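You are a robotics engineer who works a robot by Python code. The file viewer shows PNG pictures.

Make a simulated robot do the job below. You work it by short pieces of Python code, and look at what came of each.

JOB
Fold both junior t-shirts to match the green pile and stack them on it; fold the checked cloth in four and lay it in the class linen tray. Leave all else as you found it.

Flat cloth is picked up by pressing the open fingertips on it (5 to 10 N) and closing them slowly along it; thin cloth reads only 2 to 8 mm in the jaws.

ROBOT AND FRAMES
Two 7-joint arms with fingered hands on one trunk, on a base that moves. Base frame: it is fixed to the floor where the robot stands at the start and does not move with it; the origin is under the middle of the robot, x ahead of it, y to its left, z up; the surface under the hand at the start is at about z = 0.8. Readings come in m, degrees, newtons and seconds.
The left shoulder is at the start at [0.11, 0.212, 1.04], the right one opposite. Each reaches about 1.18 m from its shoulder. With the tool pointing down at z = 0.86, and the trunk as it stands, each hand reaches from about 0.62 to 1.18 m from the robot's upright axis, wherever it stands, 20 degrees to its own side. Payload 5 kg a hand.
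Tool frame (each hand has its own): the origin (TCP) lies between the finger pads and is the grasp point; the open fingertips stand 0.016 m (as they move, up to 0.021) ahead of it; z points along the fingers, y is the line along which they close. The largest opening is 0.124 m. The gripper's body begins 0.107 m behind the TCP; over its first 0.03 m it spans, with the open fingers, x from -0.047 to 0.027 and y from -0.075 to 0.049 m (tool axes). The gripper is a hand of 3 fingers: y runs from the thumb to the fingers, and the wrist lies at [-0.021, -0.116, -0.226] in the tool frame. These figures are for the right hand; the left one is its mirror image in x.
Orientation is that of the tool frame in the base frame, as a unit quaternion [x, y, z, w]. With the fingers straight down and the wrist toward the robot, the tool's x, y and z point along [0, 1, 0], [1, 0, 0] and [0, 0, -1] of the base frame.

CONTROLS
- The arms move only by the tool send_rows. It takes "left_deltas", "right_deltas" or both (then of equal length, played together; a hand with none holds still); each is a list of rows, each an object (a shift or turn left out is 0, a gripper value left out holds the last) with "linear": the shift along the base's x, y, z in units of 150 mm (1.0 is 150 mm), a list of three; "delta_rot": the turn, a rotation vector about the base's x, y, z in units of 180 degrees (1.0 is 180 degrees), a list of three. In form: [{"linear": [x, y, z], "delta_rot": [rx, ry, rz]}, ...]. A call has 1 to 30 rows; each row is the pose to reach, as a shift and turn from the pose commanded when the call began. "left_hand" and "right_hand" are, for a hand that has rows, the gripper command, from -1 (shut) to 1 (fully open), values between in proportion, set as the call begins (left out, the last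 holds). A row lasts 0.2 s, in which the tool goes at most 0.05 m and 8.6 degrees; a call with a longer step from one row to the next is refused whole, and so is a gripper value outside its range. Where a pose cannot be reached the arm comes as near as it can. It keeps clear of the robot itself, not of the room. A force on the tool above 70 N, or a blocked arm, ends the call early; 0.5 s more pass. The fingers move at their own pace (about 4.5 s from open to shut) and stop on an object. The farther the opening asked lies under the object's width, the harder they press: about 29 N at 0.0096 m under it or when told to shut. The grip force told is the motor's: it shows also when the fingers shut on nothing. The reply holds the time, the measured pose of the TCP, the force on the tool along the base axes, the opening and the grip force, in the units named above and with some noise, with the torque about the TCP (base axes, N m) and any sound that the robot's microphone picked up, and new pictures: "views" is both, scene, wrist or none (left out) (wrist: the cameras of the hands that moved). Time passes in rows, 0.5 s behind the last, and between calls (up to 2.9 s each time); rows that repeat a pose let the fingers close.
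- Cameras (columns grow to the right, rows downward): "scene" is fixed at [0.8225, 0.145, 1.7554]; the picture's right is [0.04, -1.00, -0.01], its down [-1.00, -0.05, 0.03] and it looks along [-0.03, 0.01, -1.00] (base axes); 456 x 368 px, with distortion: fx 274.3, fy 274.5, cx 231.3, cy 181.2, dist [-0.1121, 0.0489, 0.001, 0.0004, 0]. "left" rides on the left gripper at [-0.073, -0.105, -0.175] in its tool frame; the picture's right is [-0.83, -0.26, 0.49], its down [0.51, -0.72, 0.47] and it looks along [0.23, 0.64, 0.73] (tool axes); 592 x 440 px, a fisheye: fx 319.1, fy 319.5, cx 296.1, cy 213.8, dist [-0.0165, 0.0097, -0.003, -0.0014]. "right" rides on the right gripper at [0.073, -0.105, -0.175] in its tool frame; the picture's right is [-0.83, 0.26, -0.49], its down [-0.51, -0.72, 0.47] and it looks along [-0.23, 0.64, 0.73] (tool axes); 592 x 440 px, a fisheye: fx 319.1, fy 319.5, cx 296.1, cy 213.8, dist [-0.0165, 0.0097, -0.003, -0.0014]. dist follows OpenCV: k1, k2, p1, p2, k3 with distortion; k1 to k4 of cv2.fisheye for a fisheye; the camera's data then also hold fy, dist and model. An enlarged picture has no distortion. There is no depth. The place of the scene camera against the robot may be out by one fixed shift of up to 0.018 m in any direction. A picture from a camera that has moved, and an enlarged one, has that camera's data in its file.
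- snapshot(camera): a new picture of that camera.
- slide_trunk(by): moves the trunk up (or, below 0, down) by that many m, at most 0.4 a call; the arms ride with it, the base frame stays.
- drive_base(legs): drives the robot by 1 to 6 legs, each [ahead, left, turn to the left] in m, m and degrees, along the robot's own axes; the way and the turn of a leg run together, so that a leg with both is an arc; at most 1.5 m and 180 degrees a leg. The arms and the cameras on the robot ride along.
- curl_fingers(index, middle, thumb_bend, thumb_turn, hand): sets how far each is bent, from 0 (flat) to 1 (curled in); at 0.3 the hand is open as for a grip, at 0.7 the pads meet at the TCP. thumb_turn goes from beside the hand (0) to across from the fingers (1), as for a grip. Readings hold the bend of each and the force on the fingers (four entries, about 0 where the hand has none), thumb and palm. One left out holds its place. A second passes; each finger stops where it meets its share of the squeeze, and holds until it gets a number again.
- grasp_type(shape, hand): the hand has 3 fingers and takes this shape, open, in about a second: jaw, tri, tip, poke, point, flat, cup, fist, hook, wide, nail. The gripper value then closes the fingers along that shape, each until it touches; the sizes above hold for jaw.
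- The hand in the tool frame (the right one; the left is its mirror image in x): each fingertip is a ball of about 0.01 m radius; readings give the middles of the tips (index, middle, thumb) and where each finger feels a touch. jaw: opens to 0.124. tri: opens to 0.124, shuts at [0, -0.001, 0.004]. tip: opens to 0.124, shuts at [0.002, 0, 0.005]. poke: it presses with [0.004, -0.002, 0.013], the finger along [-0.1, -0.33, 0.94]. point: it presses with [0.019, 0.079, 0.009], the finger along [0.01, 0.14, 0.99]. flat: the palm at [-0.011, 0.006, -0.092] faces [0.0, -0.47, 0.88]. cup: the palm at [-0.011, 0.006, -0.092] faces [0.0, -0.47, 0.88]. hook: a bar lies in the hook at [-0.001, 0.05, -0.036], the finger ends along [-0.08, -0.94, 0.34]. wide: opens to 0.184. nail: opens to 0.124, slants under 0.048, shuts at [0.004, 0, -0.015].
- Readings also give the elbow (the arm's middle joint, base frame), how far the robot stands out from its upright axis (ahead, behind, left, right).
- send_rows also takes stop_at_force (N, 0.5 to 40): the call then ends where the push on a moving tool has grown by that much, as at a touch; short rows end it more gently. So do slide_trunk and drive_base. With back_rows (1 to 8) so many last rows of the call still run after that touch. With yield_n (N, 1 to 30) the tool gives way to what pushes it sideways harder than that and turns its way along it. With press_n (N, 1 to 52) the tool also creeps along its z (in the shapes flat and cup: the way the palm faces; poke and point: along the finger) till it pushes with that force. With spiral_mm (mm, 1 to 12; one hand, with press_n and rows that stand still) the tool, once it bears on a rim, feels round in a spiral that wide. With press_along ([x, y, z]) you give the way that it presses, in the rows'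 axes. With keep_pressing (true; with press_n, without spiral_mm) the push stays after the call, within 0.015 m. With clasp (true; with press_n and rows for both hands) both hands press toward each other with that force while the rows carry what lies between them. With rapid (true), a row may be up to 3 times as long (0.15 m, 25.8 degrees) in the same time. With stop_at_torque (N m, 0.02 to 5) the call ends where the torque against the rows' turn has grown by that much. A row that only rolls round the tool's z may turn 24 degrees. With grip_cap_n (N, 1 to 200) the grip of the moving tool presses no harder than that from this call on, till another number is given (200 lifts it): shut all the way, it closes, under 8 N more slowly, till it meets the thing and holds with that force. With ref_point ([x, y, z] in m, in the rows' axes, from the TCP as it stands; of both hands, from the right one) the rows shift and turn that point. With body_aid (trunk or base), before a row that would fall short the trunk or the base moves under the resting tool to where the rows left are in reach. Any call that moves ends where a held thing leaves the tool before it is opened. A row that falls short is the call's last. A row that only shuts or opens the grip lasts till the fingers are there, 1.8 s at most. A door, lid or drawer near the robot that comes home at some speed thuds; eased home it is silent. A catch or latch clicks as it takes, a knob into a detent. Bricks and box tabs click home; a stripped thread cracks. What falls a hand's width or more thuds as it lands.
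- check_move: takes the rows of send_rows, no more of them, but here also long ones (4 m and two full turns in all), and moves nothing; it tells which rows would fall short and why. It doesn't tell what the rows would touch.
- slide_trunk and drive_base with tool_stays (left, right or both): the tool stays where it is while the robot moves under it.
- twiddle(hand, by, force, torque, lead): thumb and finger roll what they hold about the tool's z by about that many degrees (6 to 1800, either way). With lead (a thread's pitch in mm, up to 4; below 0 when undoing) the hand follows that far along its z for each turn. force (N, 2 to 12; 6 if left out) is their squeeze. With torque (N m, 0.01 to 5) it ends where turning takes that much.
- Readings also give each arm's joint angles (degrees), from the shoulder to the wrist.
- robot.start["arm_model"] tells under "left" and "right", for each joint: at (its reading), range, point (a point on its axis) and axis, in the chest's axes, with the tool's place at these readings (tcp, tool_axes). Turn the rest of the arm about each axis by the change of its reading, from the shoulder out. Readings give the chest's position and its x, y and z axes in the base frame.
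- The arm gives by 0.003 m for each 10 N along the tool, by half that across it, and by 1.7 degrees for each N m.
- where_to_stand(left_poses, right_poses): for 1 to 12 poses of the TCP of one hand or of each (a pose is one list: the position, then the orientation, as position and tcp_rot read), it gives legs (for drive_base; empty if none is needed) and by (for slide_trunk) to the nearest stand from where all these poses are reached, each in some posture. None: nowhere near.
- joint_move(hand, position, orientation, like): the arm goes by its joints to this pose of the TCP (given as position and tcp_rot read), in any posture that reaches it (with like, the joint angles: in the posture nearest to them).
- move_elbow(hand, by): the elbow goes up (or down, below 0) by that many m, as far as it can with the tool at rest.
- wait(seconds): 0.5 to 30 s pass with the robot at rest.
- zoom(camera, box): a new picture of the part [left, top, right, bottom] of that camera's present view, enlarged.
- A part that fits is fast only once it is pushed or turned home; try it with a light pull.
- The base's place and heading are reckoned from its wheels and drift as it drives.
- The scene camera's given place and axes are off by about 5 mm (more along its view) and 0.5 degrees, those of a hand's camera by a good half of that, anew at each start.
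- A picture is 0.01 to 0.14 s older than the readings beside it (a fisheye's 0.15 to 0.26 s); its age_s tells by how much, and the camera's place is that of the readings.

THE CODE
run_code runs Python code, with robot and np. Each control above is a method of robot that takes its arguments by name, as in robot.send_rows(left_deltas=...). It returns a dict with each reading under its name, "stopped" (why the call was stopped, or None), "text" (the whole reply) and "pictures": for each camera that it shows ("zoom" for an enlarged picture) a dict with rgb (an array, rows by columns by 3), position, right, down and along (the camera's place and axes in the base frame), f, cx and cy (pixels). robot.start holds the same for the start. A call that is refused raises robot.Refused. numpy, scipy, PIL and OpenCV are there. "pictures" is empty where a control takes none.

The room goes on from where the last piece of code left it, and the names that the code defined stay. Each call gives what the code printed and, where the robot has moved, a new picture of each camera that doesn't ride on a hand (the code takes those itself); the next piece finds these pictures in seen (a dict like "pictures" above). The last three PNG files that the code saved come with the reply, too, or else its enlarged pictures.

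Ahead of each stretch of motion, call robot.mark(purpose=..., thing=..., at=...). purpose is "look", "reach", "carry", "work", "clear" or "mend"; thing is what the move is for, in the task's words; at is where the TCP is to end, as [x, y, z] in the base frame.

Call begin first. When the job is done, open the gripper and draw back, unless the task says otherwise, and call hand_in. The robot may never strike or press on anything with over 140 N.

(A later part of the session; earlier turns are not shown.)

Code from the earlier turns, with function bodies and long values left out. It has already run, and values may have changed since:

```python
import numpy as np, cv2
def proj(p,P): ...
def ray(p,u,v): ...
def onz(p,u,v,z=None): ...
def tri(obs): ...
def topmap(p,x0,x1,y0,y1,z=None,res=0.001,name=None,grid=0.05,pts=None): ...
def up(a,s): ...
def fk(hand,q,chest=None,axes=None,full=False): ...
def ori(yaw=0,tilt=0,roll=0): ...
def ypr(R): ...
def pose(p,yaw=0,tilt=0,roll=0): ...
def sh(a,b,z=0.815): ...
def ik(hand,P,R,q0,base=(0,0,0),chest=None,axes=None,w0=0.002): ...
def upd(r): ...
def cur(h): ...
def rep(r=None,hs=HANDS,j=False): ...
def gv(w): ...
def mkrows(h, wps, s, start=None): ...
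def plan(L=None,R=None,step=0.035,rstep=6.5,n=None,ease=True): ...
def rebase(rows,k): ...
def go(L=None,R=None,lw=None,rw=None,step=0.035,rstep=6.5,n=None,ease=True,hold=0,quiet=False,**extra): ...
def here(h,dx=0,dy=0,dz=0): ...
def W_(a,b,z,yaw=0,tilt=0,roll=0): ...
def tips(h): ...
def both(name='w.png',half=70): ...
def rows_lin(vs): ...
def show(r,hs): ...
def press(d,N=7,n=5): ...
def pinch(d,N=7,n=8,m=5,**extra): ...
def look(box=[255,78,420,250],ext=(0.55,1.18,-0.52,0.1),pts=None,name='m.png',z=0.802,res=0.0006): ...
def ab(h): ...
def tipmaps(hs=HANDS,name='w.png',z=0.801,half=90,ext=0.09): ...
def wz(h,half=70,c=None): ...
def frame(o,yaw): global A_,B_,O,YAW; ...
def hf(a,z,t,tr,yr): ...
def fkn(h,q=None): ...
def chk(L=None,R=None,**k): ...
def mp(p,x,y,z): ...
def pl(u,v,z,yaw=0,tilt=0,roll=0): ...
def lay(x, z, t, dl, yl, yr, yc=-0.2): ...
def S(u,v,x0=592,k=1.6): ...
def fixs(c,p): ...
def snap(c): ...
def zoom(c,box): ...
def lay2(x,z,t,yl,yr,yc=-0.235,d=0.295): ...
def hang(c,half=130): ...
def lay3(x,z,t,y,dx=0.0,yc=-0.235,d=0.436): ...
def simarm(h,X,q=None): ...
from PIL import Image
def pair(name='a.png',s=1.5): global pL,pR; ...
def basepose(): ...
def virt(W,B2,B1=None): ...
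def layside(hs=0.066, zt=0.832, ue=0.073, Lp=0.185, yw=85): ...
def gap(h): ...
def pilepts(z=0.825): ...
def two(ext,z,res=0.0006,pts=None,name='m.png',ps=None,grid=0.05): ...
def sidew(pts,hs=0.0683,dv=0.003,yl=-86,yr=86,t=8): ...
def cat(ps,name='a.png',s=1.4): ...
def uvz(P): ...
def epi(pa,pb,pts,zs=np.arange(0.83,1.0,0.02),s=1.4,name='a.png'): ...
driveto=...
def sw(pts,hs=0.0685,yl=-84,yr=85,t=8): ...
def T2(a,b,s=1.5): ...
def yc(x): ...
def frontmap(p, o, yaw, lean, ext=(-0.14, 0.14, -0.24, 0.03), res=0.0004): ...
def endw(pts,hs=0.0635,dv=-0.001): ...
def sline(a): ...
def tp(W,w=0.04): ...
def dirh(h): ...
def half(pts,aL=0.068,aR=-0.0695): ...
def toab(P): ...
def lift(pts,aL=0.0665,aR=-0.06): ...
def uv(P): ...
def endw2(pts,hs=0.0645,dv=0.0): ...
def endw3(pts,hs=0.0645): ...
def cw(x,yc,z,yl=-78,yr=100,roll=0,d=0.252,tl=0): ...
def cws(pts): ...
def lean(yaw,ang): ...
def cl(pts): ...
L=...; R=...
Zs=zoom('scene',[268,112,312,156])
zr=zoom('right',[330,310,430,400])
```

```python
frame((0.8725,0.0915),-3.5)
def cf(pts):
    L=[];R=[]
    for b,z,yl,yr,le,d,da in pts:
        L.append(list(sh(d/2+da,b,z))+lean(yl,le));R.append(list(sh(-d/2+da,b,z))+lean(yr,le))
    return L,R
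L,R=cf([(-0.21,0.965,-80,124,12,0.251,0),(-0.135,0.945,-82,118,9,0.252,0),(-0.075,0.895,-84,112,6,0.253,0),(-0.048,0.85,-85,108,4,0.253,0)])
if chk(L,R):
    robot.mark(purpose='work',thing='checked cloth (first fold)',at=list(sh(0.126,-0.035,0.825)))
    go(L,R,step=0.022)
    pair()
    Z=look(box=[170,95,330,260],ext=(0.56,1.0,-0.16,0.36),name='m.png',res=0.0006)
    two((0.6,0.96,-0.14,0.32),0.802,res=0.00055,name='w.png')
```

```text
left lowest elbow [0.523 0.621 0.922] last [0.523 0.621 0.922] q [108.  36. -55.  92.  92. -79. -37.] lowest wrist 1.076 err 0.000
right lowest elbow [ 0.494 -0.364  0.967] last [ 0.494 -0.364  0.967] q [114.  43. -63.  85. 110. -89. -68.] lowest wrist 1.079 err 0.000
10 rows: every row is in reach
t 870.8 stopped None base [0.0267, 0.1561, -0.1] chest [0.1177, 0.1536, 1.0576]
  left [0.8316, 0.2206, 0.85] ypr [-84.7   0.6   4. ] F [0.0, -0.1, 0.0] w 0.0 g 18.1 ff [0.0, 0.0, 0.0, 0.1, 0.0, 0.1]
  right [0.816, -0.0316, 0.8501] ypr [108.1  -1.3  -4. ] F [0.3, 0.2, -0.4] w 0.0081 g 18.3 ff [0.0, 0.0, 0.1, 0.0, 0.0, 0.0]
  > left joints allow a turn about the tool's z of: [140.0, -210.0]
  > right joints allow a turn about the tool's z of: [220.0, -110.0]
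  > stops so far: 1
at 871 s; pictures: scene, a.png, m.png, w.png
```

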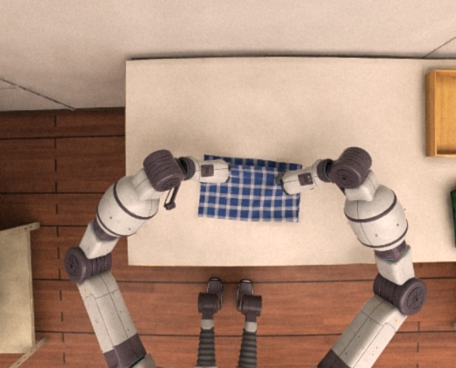

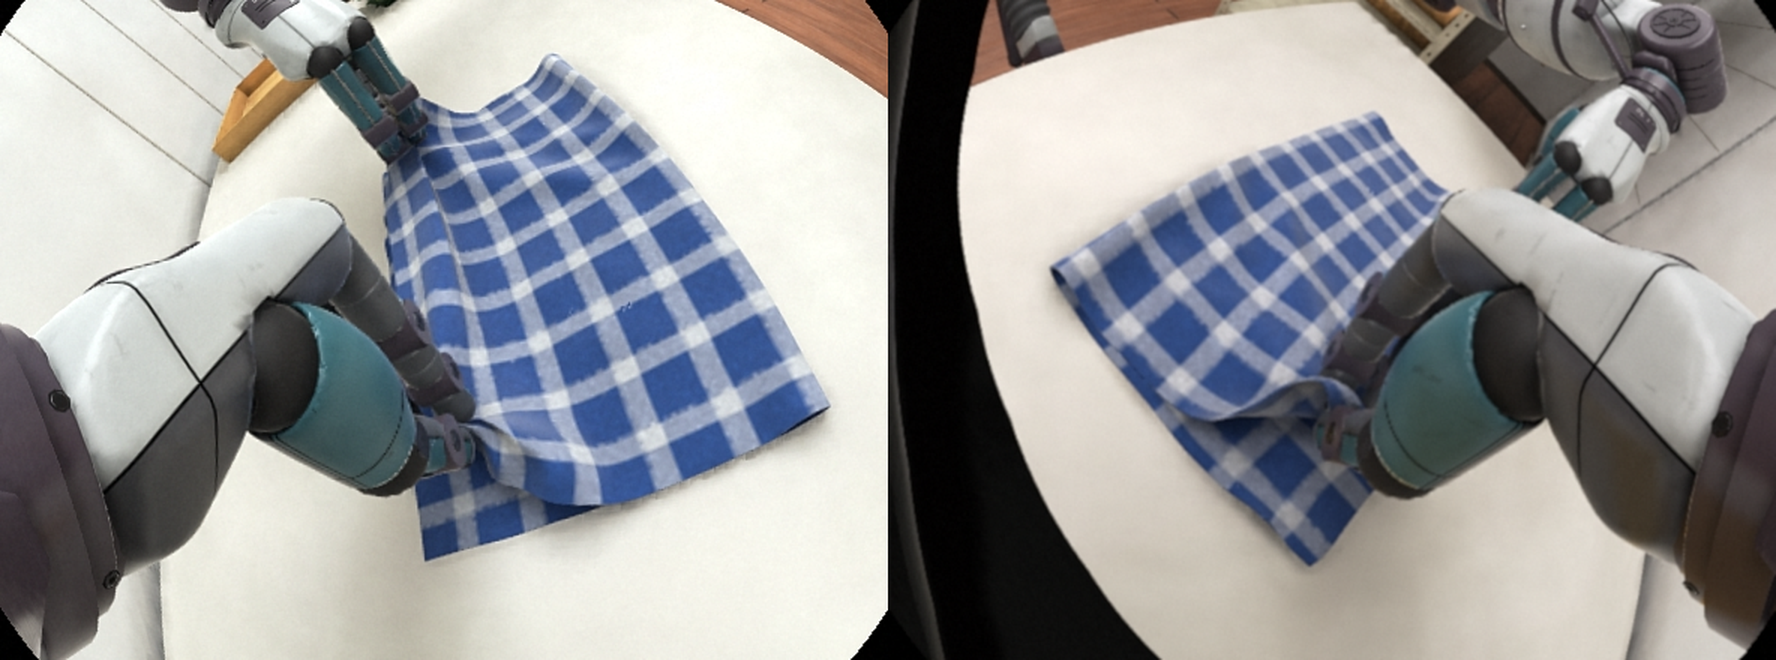

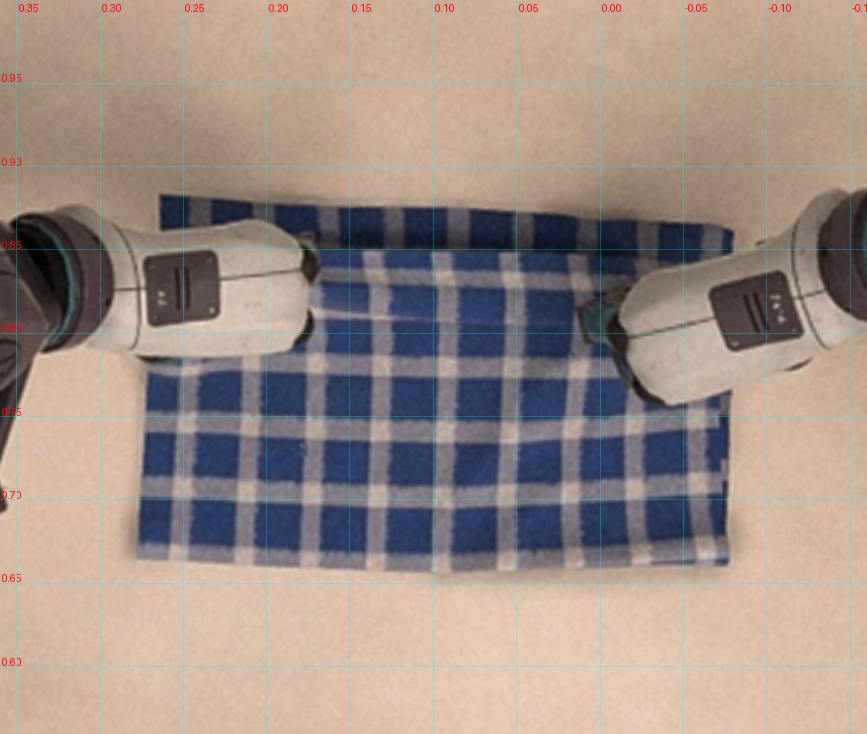

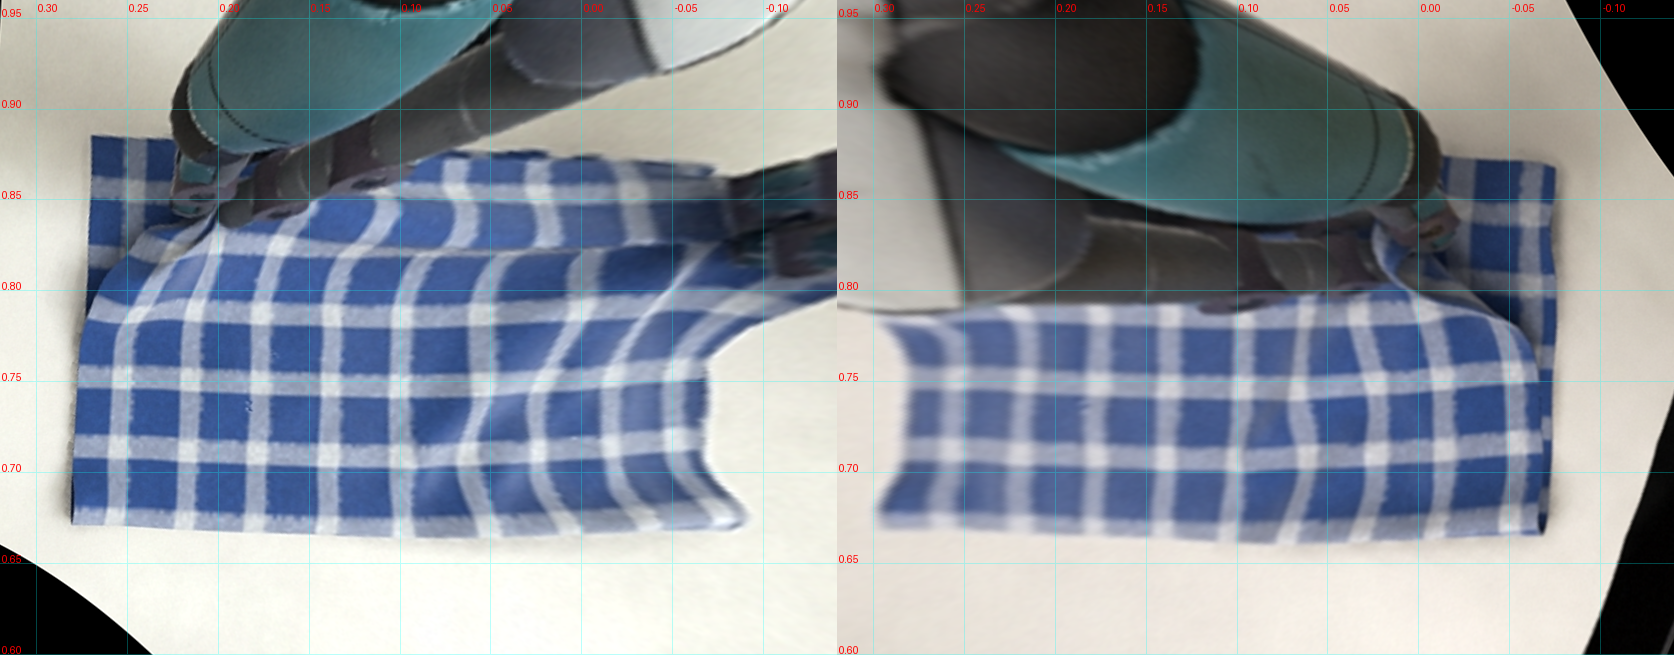

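```python
L=[list(sh(0.1245,-0.027,0.824))+lean(-88,2)];R=[list(sh(-0.1285,-0.041,0.824))+lean(100,2)]
go(L,R,n=4,quiet=True)
robot.mark(purpose='clear',thing='checked cloth',at=list(sh(0.17,-0.03,0.89)))
L=[list(sh(0.1465,-0.026,0.824))+lean(-90,0)];R=[list(sh(-0.1505,-0.038,0.824))+lean(96,0)]
go(L,R,lw=0.05,rw=0.05,n=8,ease=False,hold=1,quiet=True);rep()
L=[list(sh(0.158,-0.025,0.835))+lean(-90,0),list(sh(0.17,-0.03,0.89))+lean(-90,0)];R=[list(sh(-0.162,-0.036,0.835))+lean(94,0),list(sh(-0.17,-0.035,0.89))+lean(92,0)]
go(L,R,step=0.02)
pair()
Z=look(box=[170,95,330,260],ext=(0.56,1.0,-0.16,0.36),name='m.png',res=0.0006)
two((0.6,0.96,-0.14,0.32),0.802,res=0.00055,name='w.png')
```

```text
t 874.1 stopped None base [0.0267, 0.1561, -0.1] chest [0.118, 0.1534, 1.0568]
  left [0.856, 0.2387, 0.8248] ypr [-89.9  -0.3   0.5] F [0.0, 0.2, -0.1] w 0.049 g 0.1 ff [0.1, 0.0, 0.0, 0.0, 0.1, 0.1]
  right [0.825, -0.0566, 0.8242] ypr [96.  -0.  -0.2] F [0.4, 0.0, -0.1] w 0.0493 g 0.0 ff [0.0, 0.0, 0.0, 0.0, 0.0, 0.0]
t 875.6 stopped None base [0.0267, 0.1561, -0.1] chest [0.1185, 0.1535, 1.0574]
  left [0.853, 0.2637, 0.8898] ypr [-90.5   0.2  -0.1] F [0.6, 0.2, -0.2] w 0.049 g 0.1 ff [0.0, 0.1, 0.1, 0.0, 0.1, 0.1]
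  right [0.8273, -0.0763, 0.8898] ypr [91.8 -0.   0. ] F [0.4, -0.1, -0.2] w 0.0493 g 0.1 ff [0.0, 0.0, 0.0, 0.1, 0.0, 0.1]
  > left joints allow a turn about the tool's z of: [120.0, -230.0]
  > right joints allow a turn about the tool's z of: [220.0, -110.0]
  > stops so far: 1
at 876 s; pictures: scene, a.png, m.png, w.png
```

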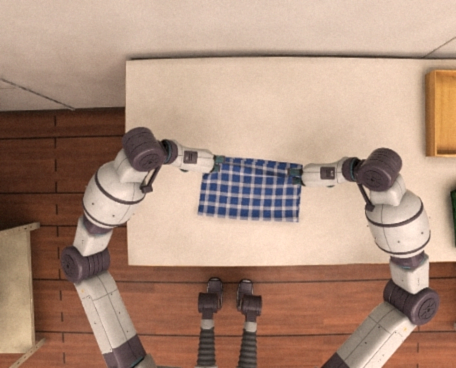

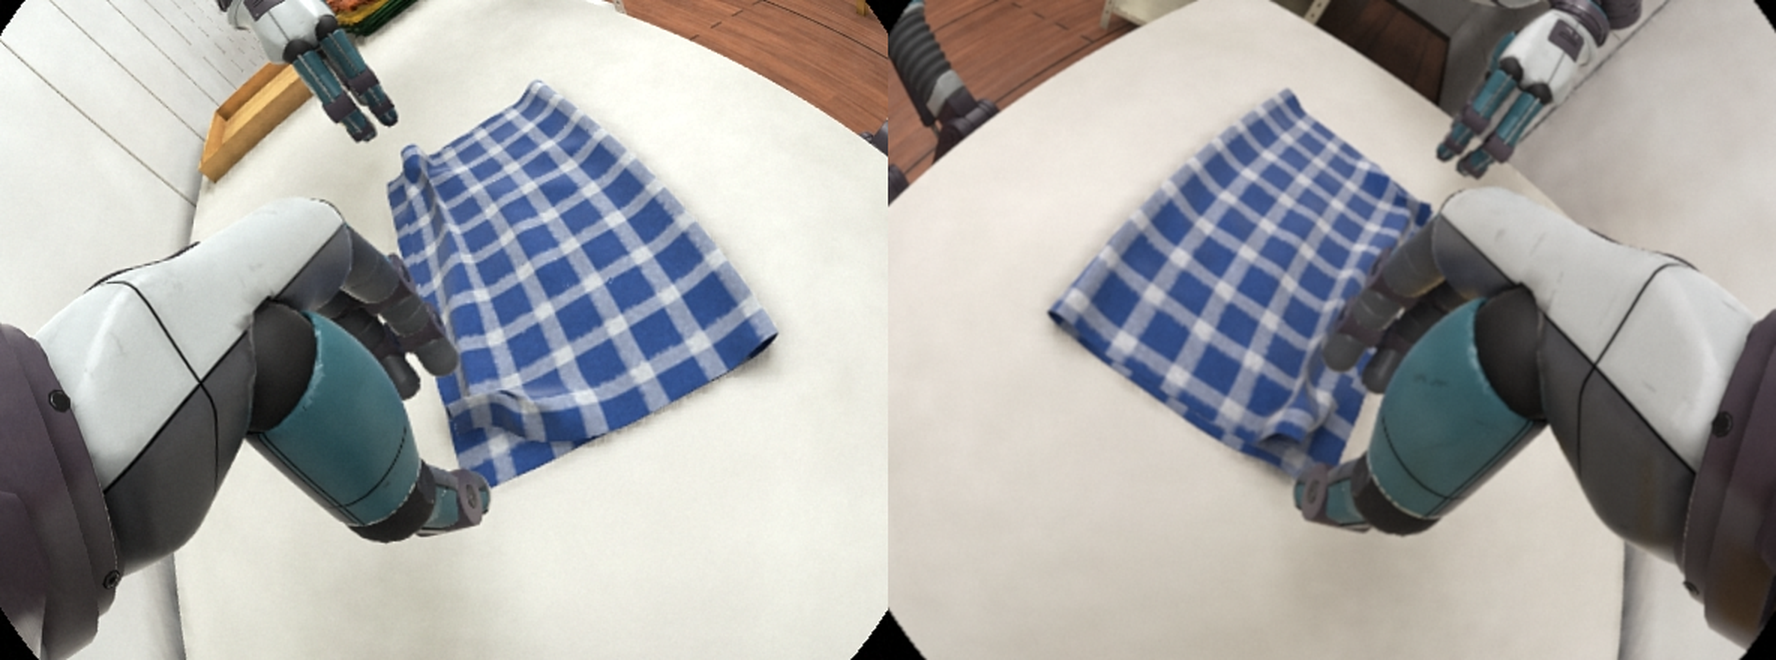

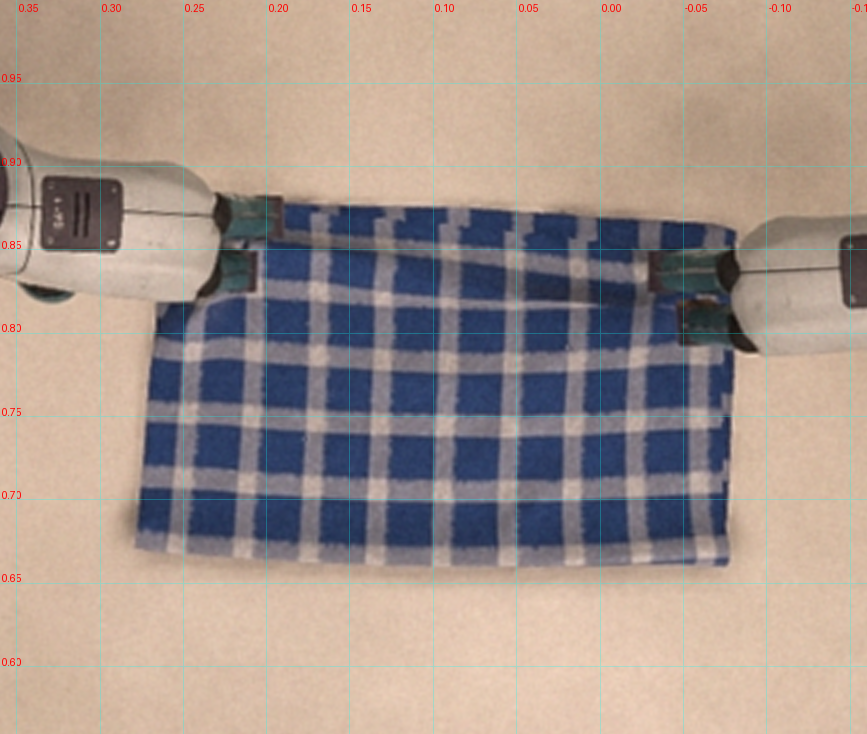

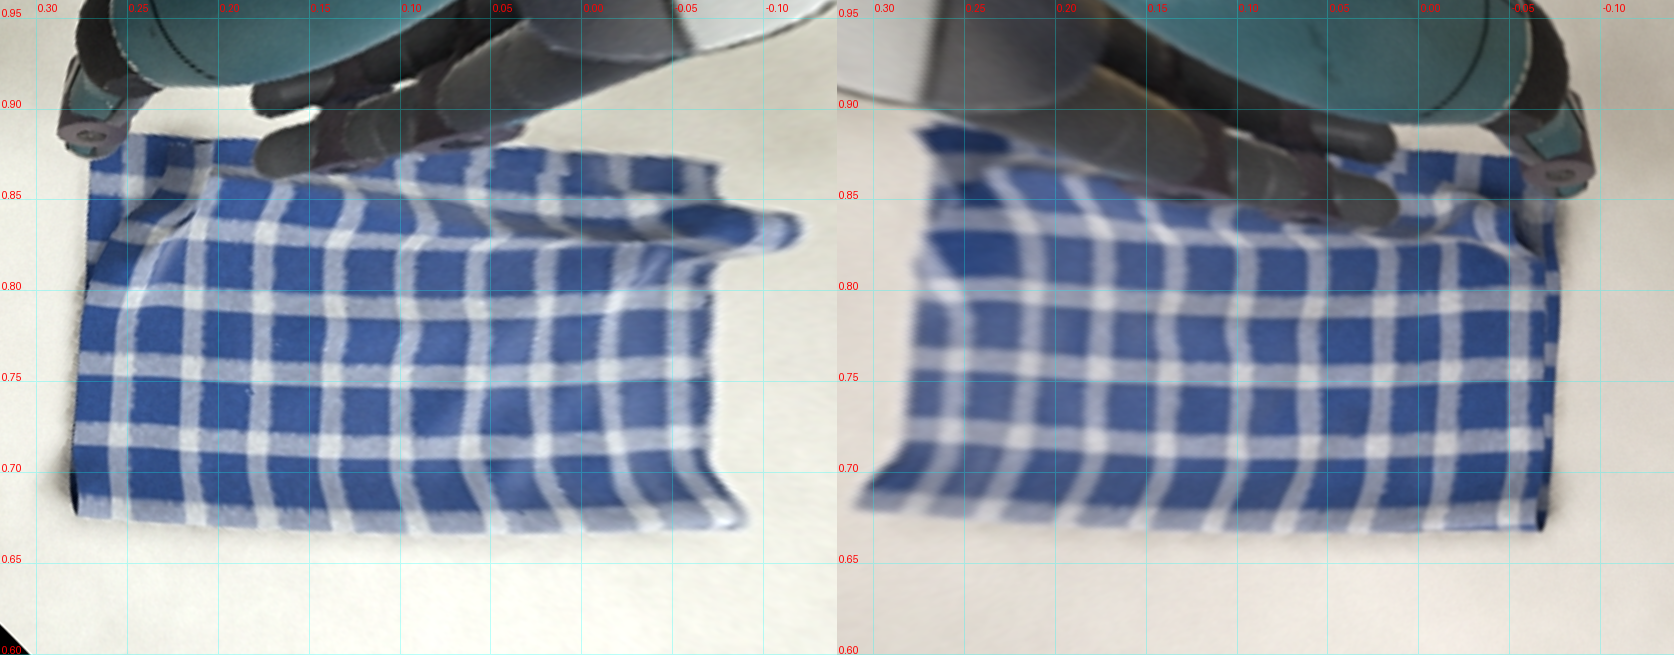

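```python
a=zoom('left',[280,230,420,350]);b=zoom('right',[215,220,335,340])
cat([a,b],'w.png',1.6)
c=zoom('right',[310,100,400,180]);d=zoom('left',[240,75,330,165])
cat([c,d],'m.png',1.5)
```

```text
at 876 s; pictures: w.png, m.png
```

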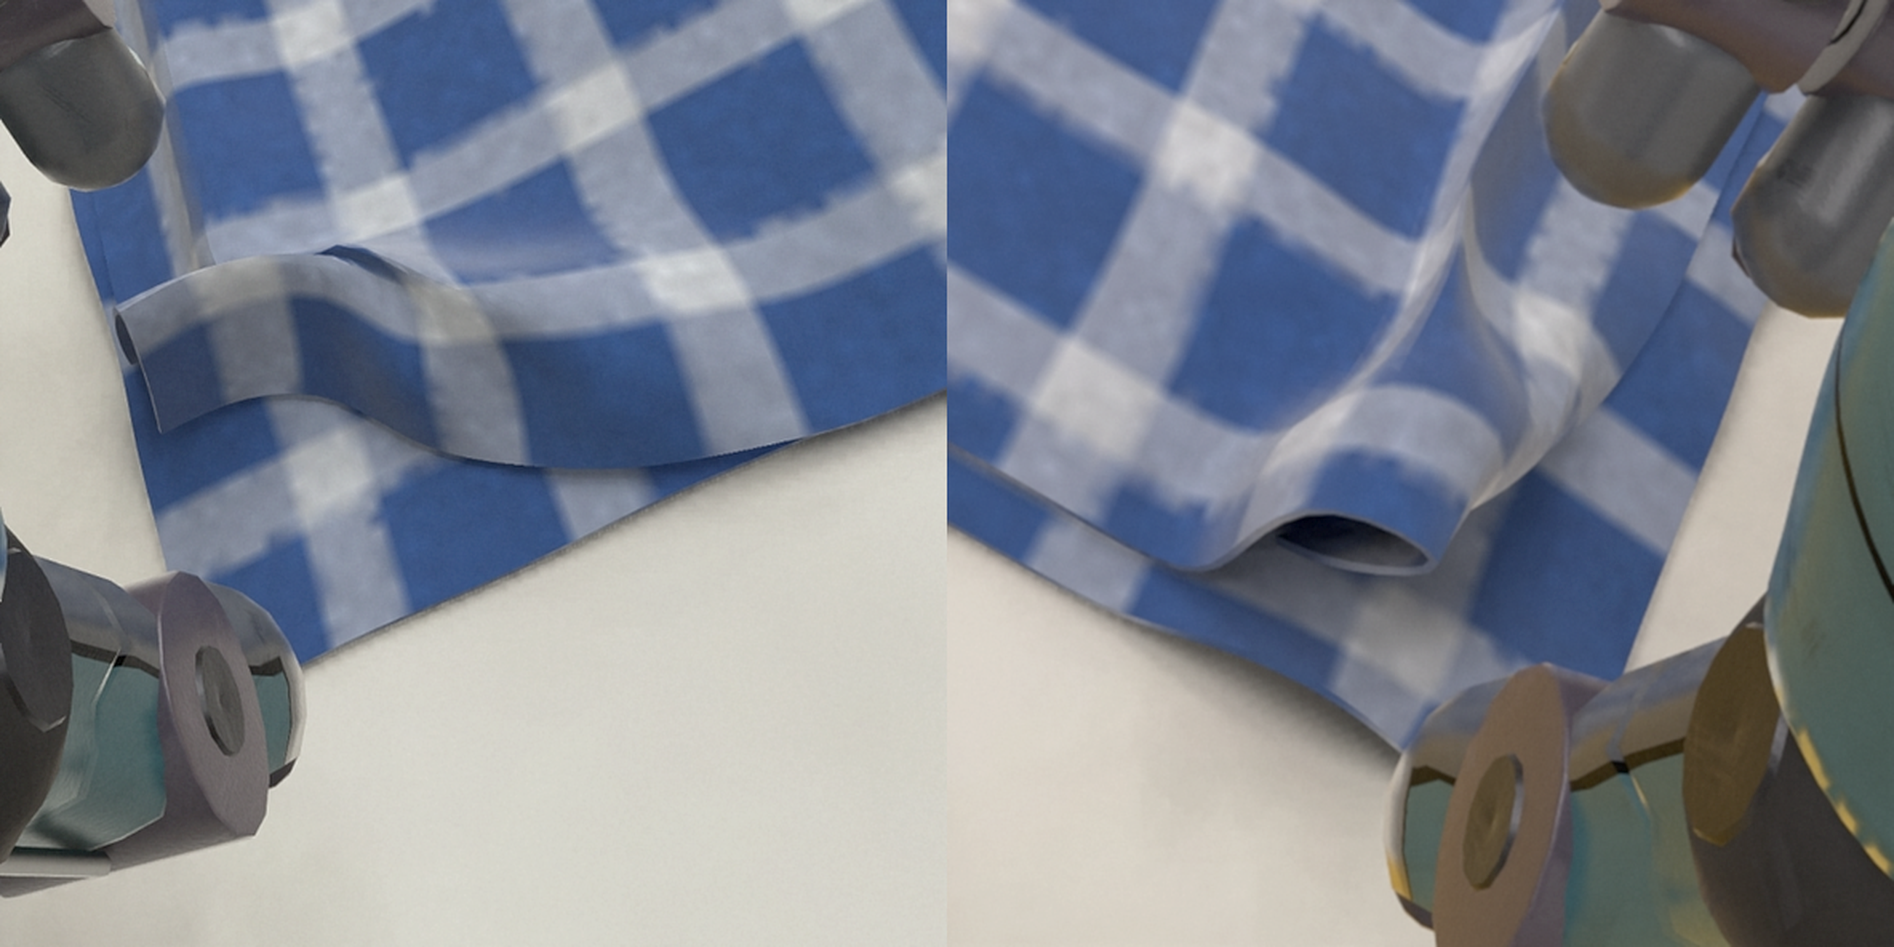

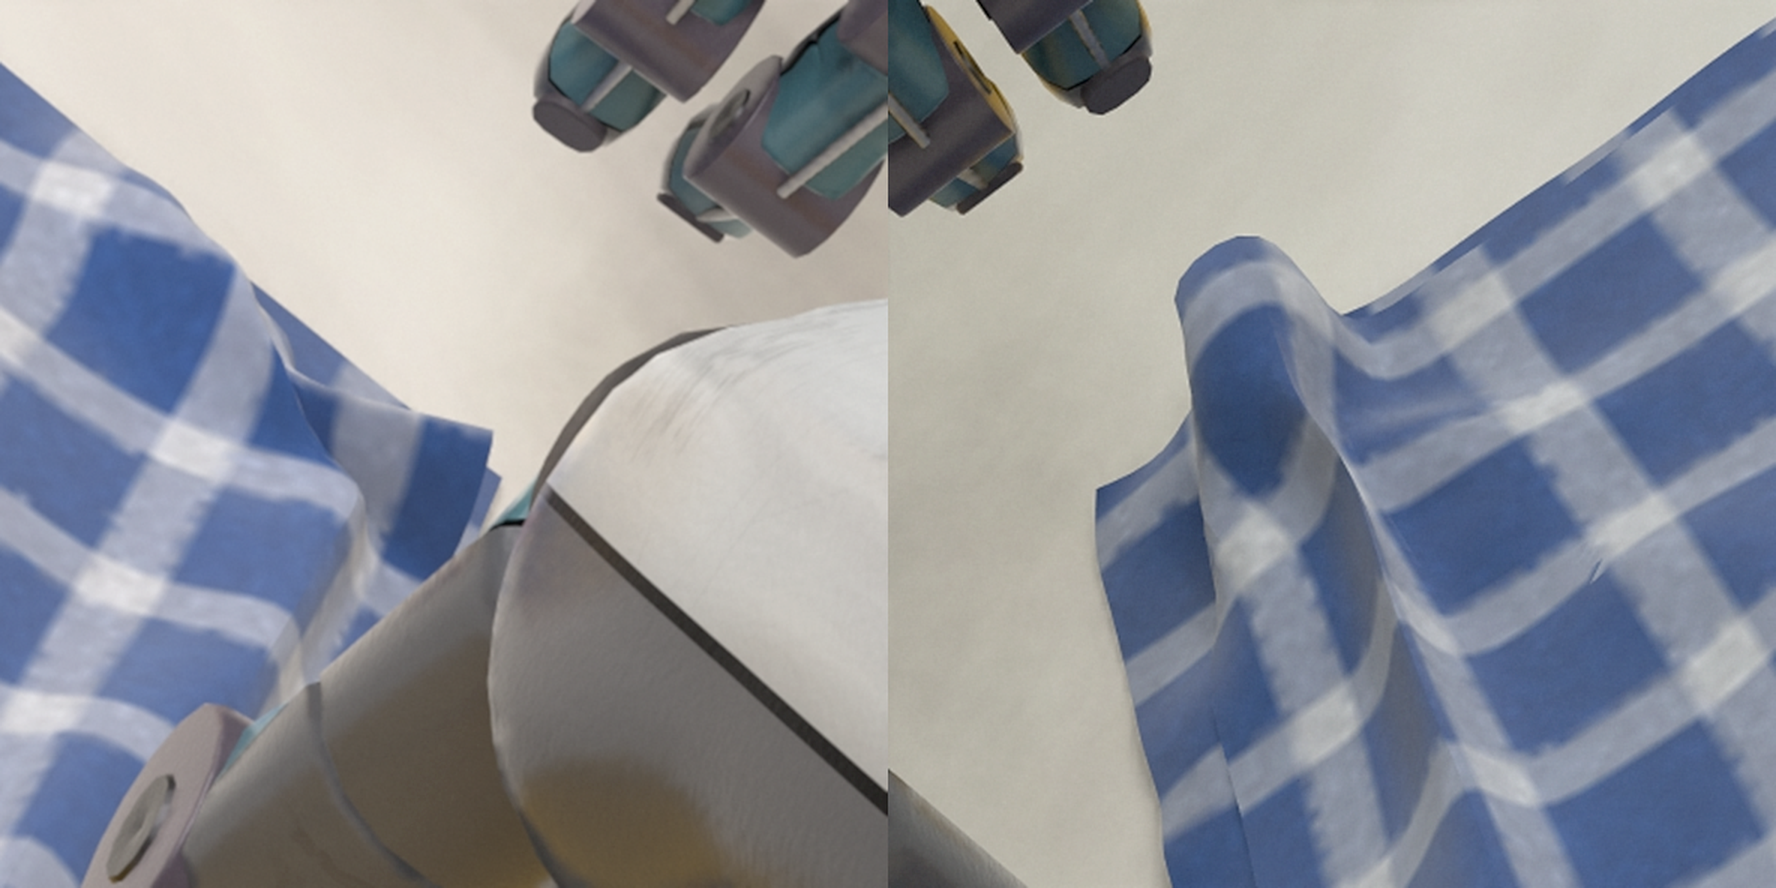

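```python
print(a['rgb'].shape,b['rgb'].shape,c['rgb'].shape,d['rgb'].shape)
def tz(p,uv,s,off=0): return (p,(uv[0]-off)/s,uv[1]/s)
def tri2(A,B):
    o1=np.array(A[0]['position']);o2=np.array(B[0]['position']);w1=ray(*A);w2=ray(*B);w1=w1/np.linalg.norm(w1);w2=w2/np.linalg.norm(w2)
    t=np.linalg.lstsq(np.c_[w1,-w2],o2-o1,rcond=None)[0];p1=o1+t[0]*w1;p2=o2+t[1]*w2;return ((p1+p2)/2).round(4),round(np.linalg.norm(p1-p2)*1000,1)
print('L crest end',tri2(tz(a,(120,315),1.6),tz(c,(492,431),1.5)))
print('L tip',tri2(tz(a,(162,432),1.6),tz(c,(492,431),1.5)))
print('L crest kink',tri2(tz(a,(335,250),1.6),tz(c,(295,372),1.5)))
print('R loop top',tri2(tz(b,(1340,515),1.6,947),tz(d,(1240,238),1.5,888)))
print('R crossing',tri2(tz(b,(1550,325),1.6,947),tz(d,(1250,550),1.5,888)))
two((0.79,0.9,0.17,0.29),0.815,res=0.0002,ps=[a,c],name='w.png',grid=0.02)
two((0.79,0.9,-0.1,0.02),0.815,res=0.0002,ps=[d,b],name='m.png',grid=0.02)
```

```text
(592, 592, 3) (592, 592, 3) (592, 592, 3) (592, 592, 3)
L crest end (array([0.8726, 0.2238, 0.8323]), np.float64(5.7))
L tip (array([0.8762, 0.239 , 0.8233]), np.float64(7.3))
L crest kink (array([0.8419, 0.2246, 0.8195]), np.float64(6.2))
R loop top (array([ 0.823 , -0.066 ,  0.8283]), np.float64(2.3))
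R crossing (array([ 0.8456, -0.0177,  0.8102]), np.float64(1.3))
at 876 s; pictures: w.png, m.png
```

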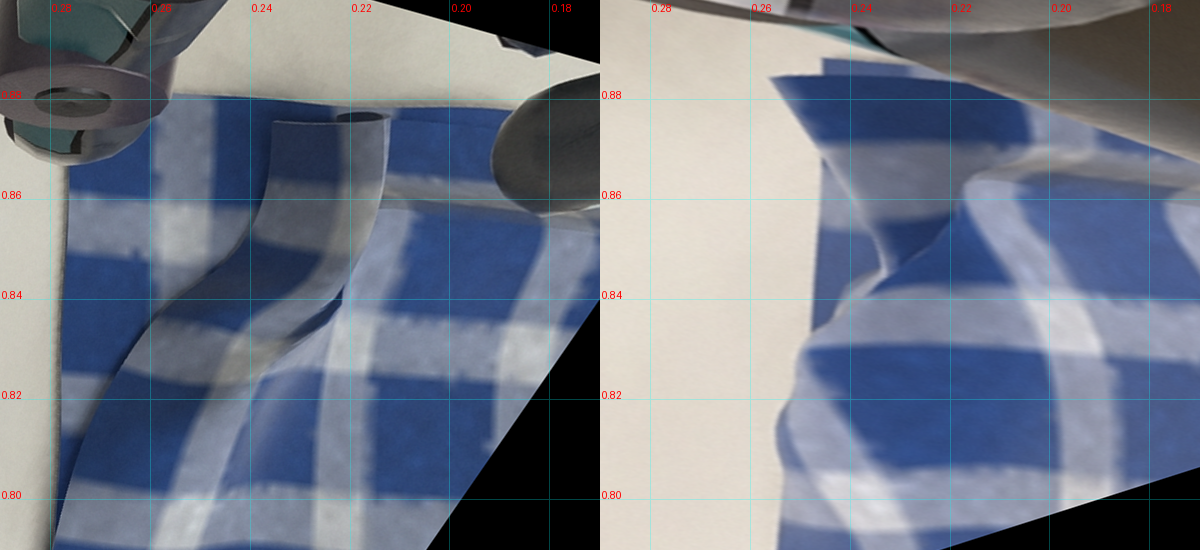

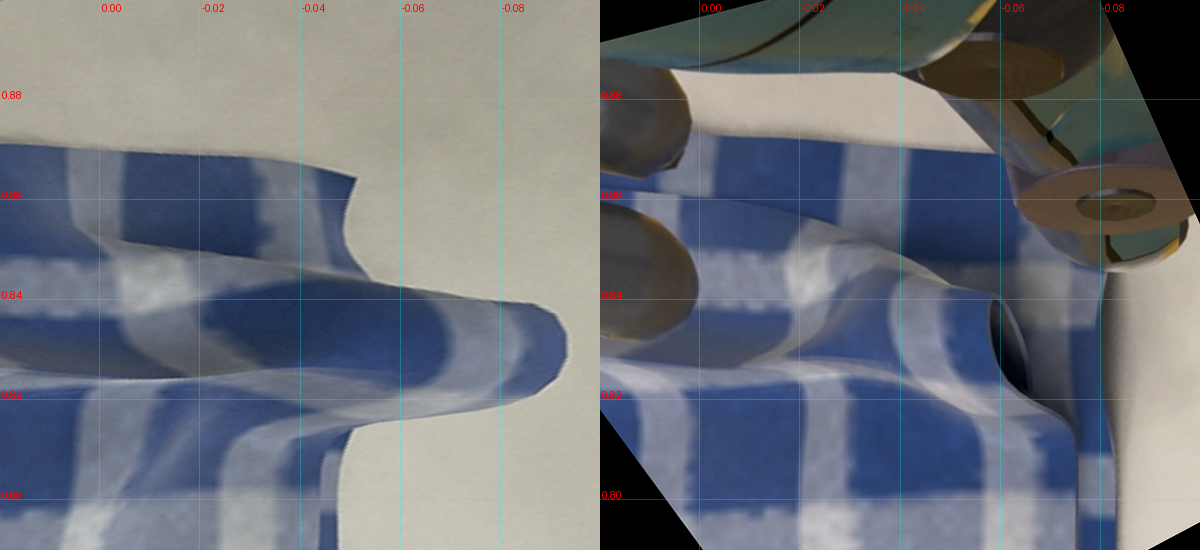

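```python
robot.mark(purpose='mend',thing='checked cloth (curled corners)',at=[0.864,0.224,0.82])
L=[[0.858,0.24,0.885,-90,0,0],[0.863,0.226,0.86,-90,0,0],[0.863,0.224,0.8195,-90,0,0]]
R=[[0.826,-0.062,0.89,45,0,0],[0.827,-0.053,0.862,8,0,0],[0.827,-0.052,0.8195,6,0,0]]
if chk(L,R):
    go(L,R,lw=0.04,rw=0.04,step=0.02,rstep=7.5)
    tipmaps(z=0.812,name='w.png')
    pinch({'left':[0,0,0],'right':[0,0,0]},N=0,n=3,m=1,grip_cap_n=12)
    print(gap('left'),gap('right'))
    pair()
```

```text
left lowest elbow [0.541 0.589 0.917] last [0.541 0.589 0.917] q [108.  32. -56.  81.  96. -83. -47.] lowest wrist 1.045 err 0.000
right lowest elbow [ 0.436 -0.424  0.977] last [ 0.436 -0.424  0.977] q [114.  53. -71. 111.  56. -75.  51.] lowest wrist 1.045 err 0.000
17 rows: every row is in reach
t 879.5 stopped None base [0.0267, 0.1561, -0.1] chest [0.1181, 0.1536, 1.0575]
  left [0.8627, 0.2237, 0.8195] ypr [-89.8  -0.3  -0.2] F [0.3, 0.3, 0.0] w 0.0409 g 0.1 ff [0.0, 0.0, 0.0, 0.0, 0.0, 0.1]
  right [0.8267, -0.0516, 0.8197] ypr [ 6.3 -0.3  0.2] F [0.4, -0.1, -0.1] w 0.0409 g 0.2 ff [0.1, 0.0, 0.1, 0.1, 0.1, 0.0]
  > left joints allow a turn about the tool's z of: [120.0, -210.0]
  > right joints allow a turn about the tool's z of: [130.0, -210.0]
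  > stops so far: 1
t 882.4 stopped None base [0.0267, 0.1561, -0.1] chest [0.1181, 0.1536, 1.0574]
  left [0.8626, 0.2235, 0.8195] ypr [-89.9  -0.3  -0.2] F [0.2, 0.0, 0.2] w 0.0 g 12.0 ff [0.0, 0.0, 0.0, 0.1, 0.1, 0.0]
  right [0.8267, -0.0516, 0.8197] ypr [ 6.3 -0.3  0.2] F [0.3, 0.2, -0.1] w 0.0 g 11.7 ff [0.0, 0.1, 0.1, 0.0, 0.0, 0.1]
  > stops so far: 1
[0.0197 0.0209] [0.02   0.0147]
at 882 s; pictures: scene, w.png, a.png
```

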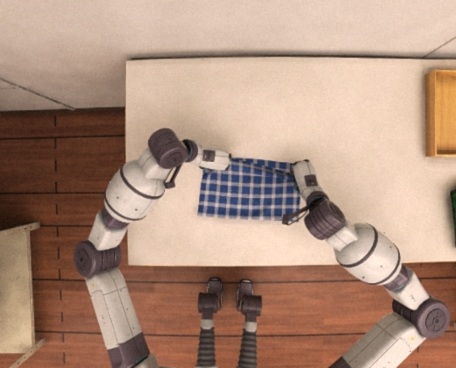

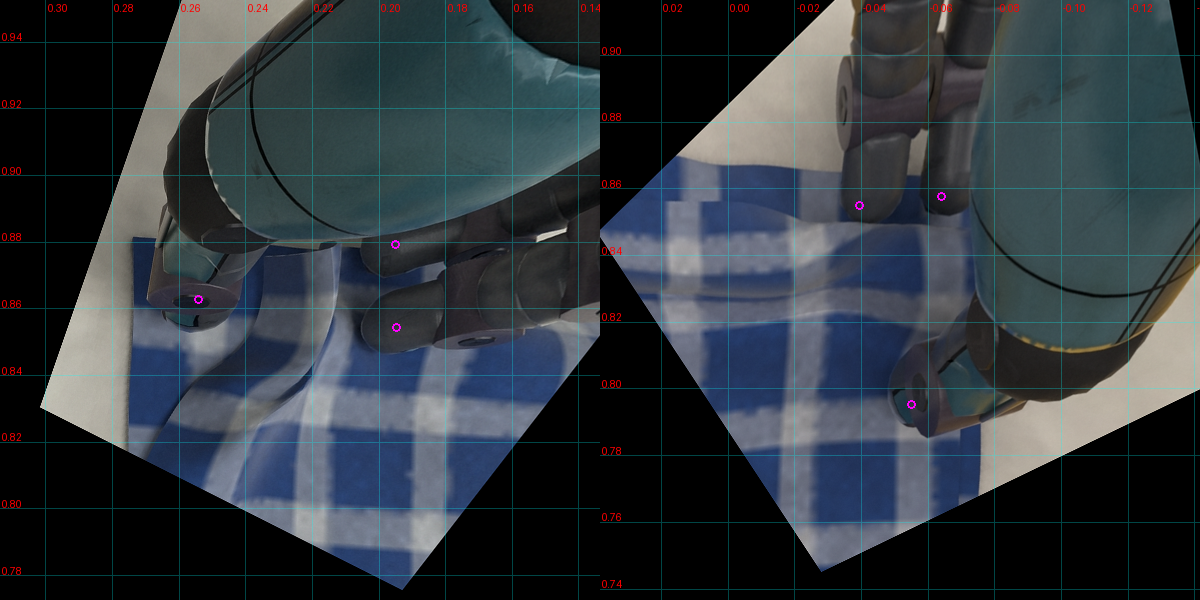

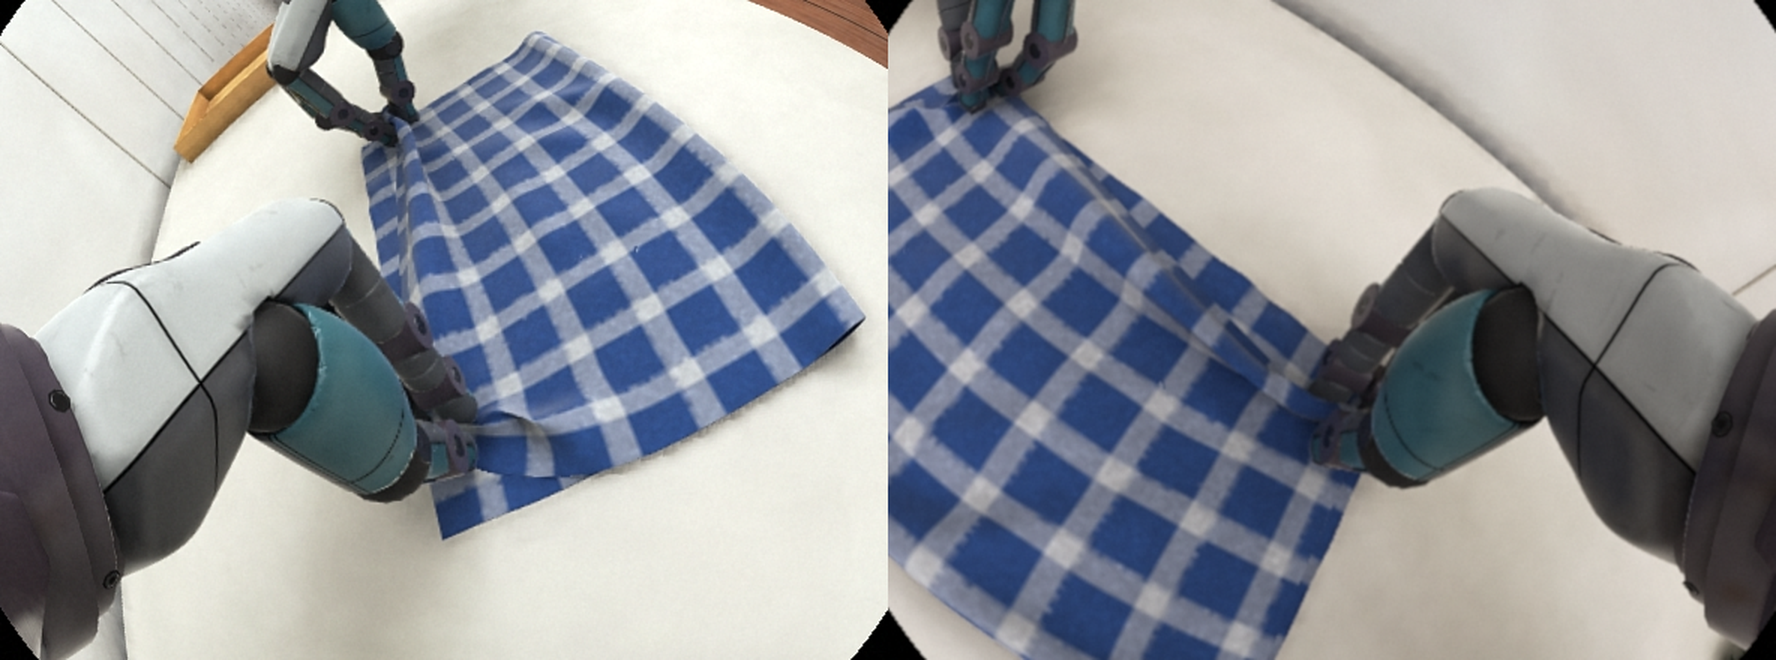

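```python
L=[[0.857,0.225,0.862,-90,0,0]];R=[[0.822,-0.050,0.865,6,22,0]]
go(L,R,n=6)
pair()
d=zoom('left',[200,50,330,150]);c=zoom('right',[10,10,130,100]);cat([d,c],'m.png',1.4)
```

```text
t 884.0 stopped None base [0.0267, 0.1561, -0.1] chest [0.1182, 0.1535, 1.0569]
  left [0.8563, 0.2251, 0.8621] ypr [-89.9   0.2  -0.1] F [0.1, 0.1, -0.1] w 0.0 g 12.1 ff [0.0, 0.0, 0.1, 0.0, 0.0, 0.1]
  right [0.822, -0.0501, 0.8657] ypr [ 5.8 22.2  0. ] F [0.0, 0.6, -0.3] w 0.0 g 11.8 ff [0.0, 0.0, 0.1, 0.1, 0.0, 0.0]
  > left joints allow a turn about the tool's z of: [120.0, -230.0]
  > right joints allow a turn about the tool's z of: [110.0, -230.0]
  > stops so far: 1
at 887 s; pictures: scene, a.png, m.png
```

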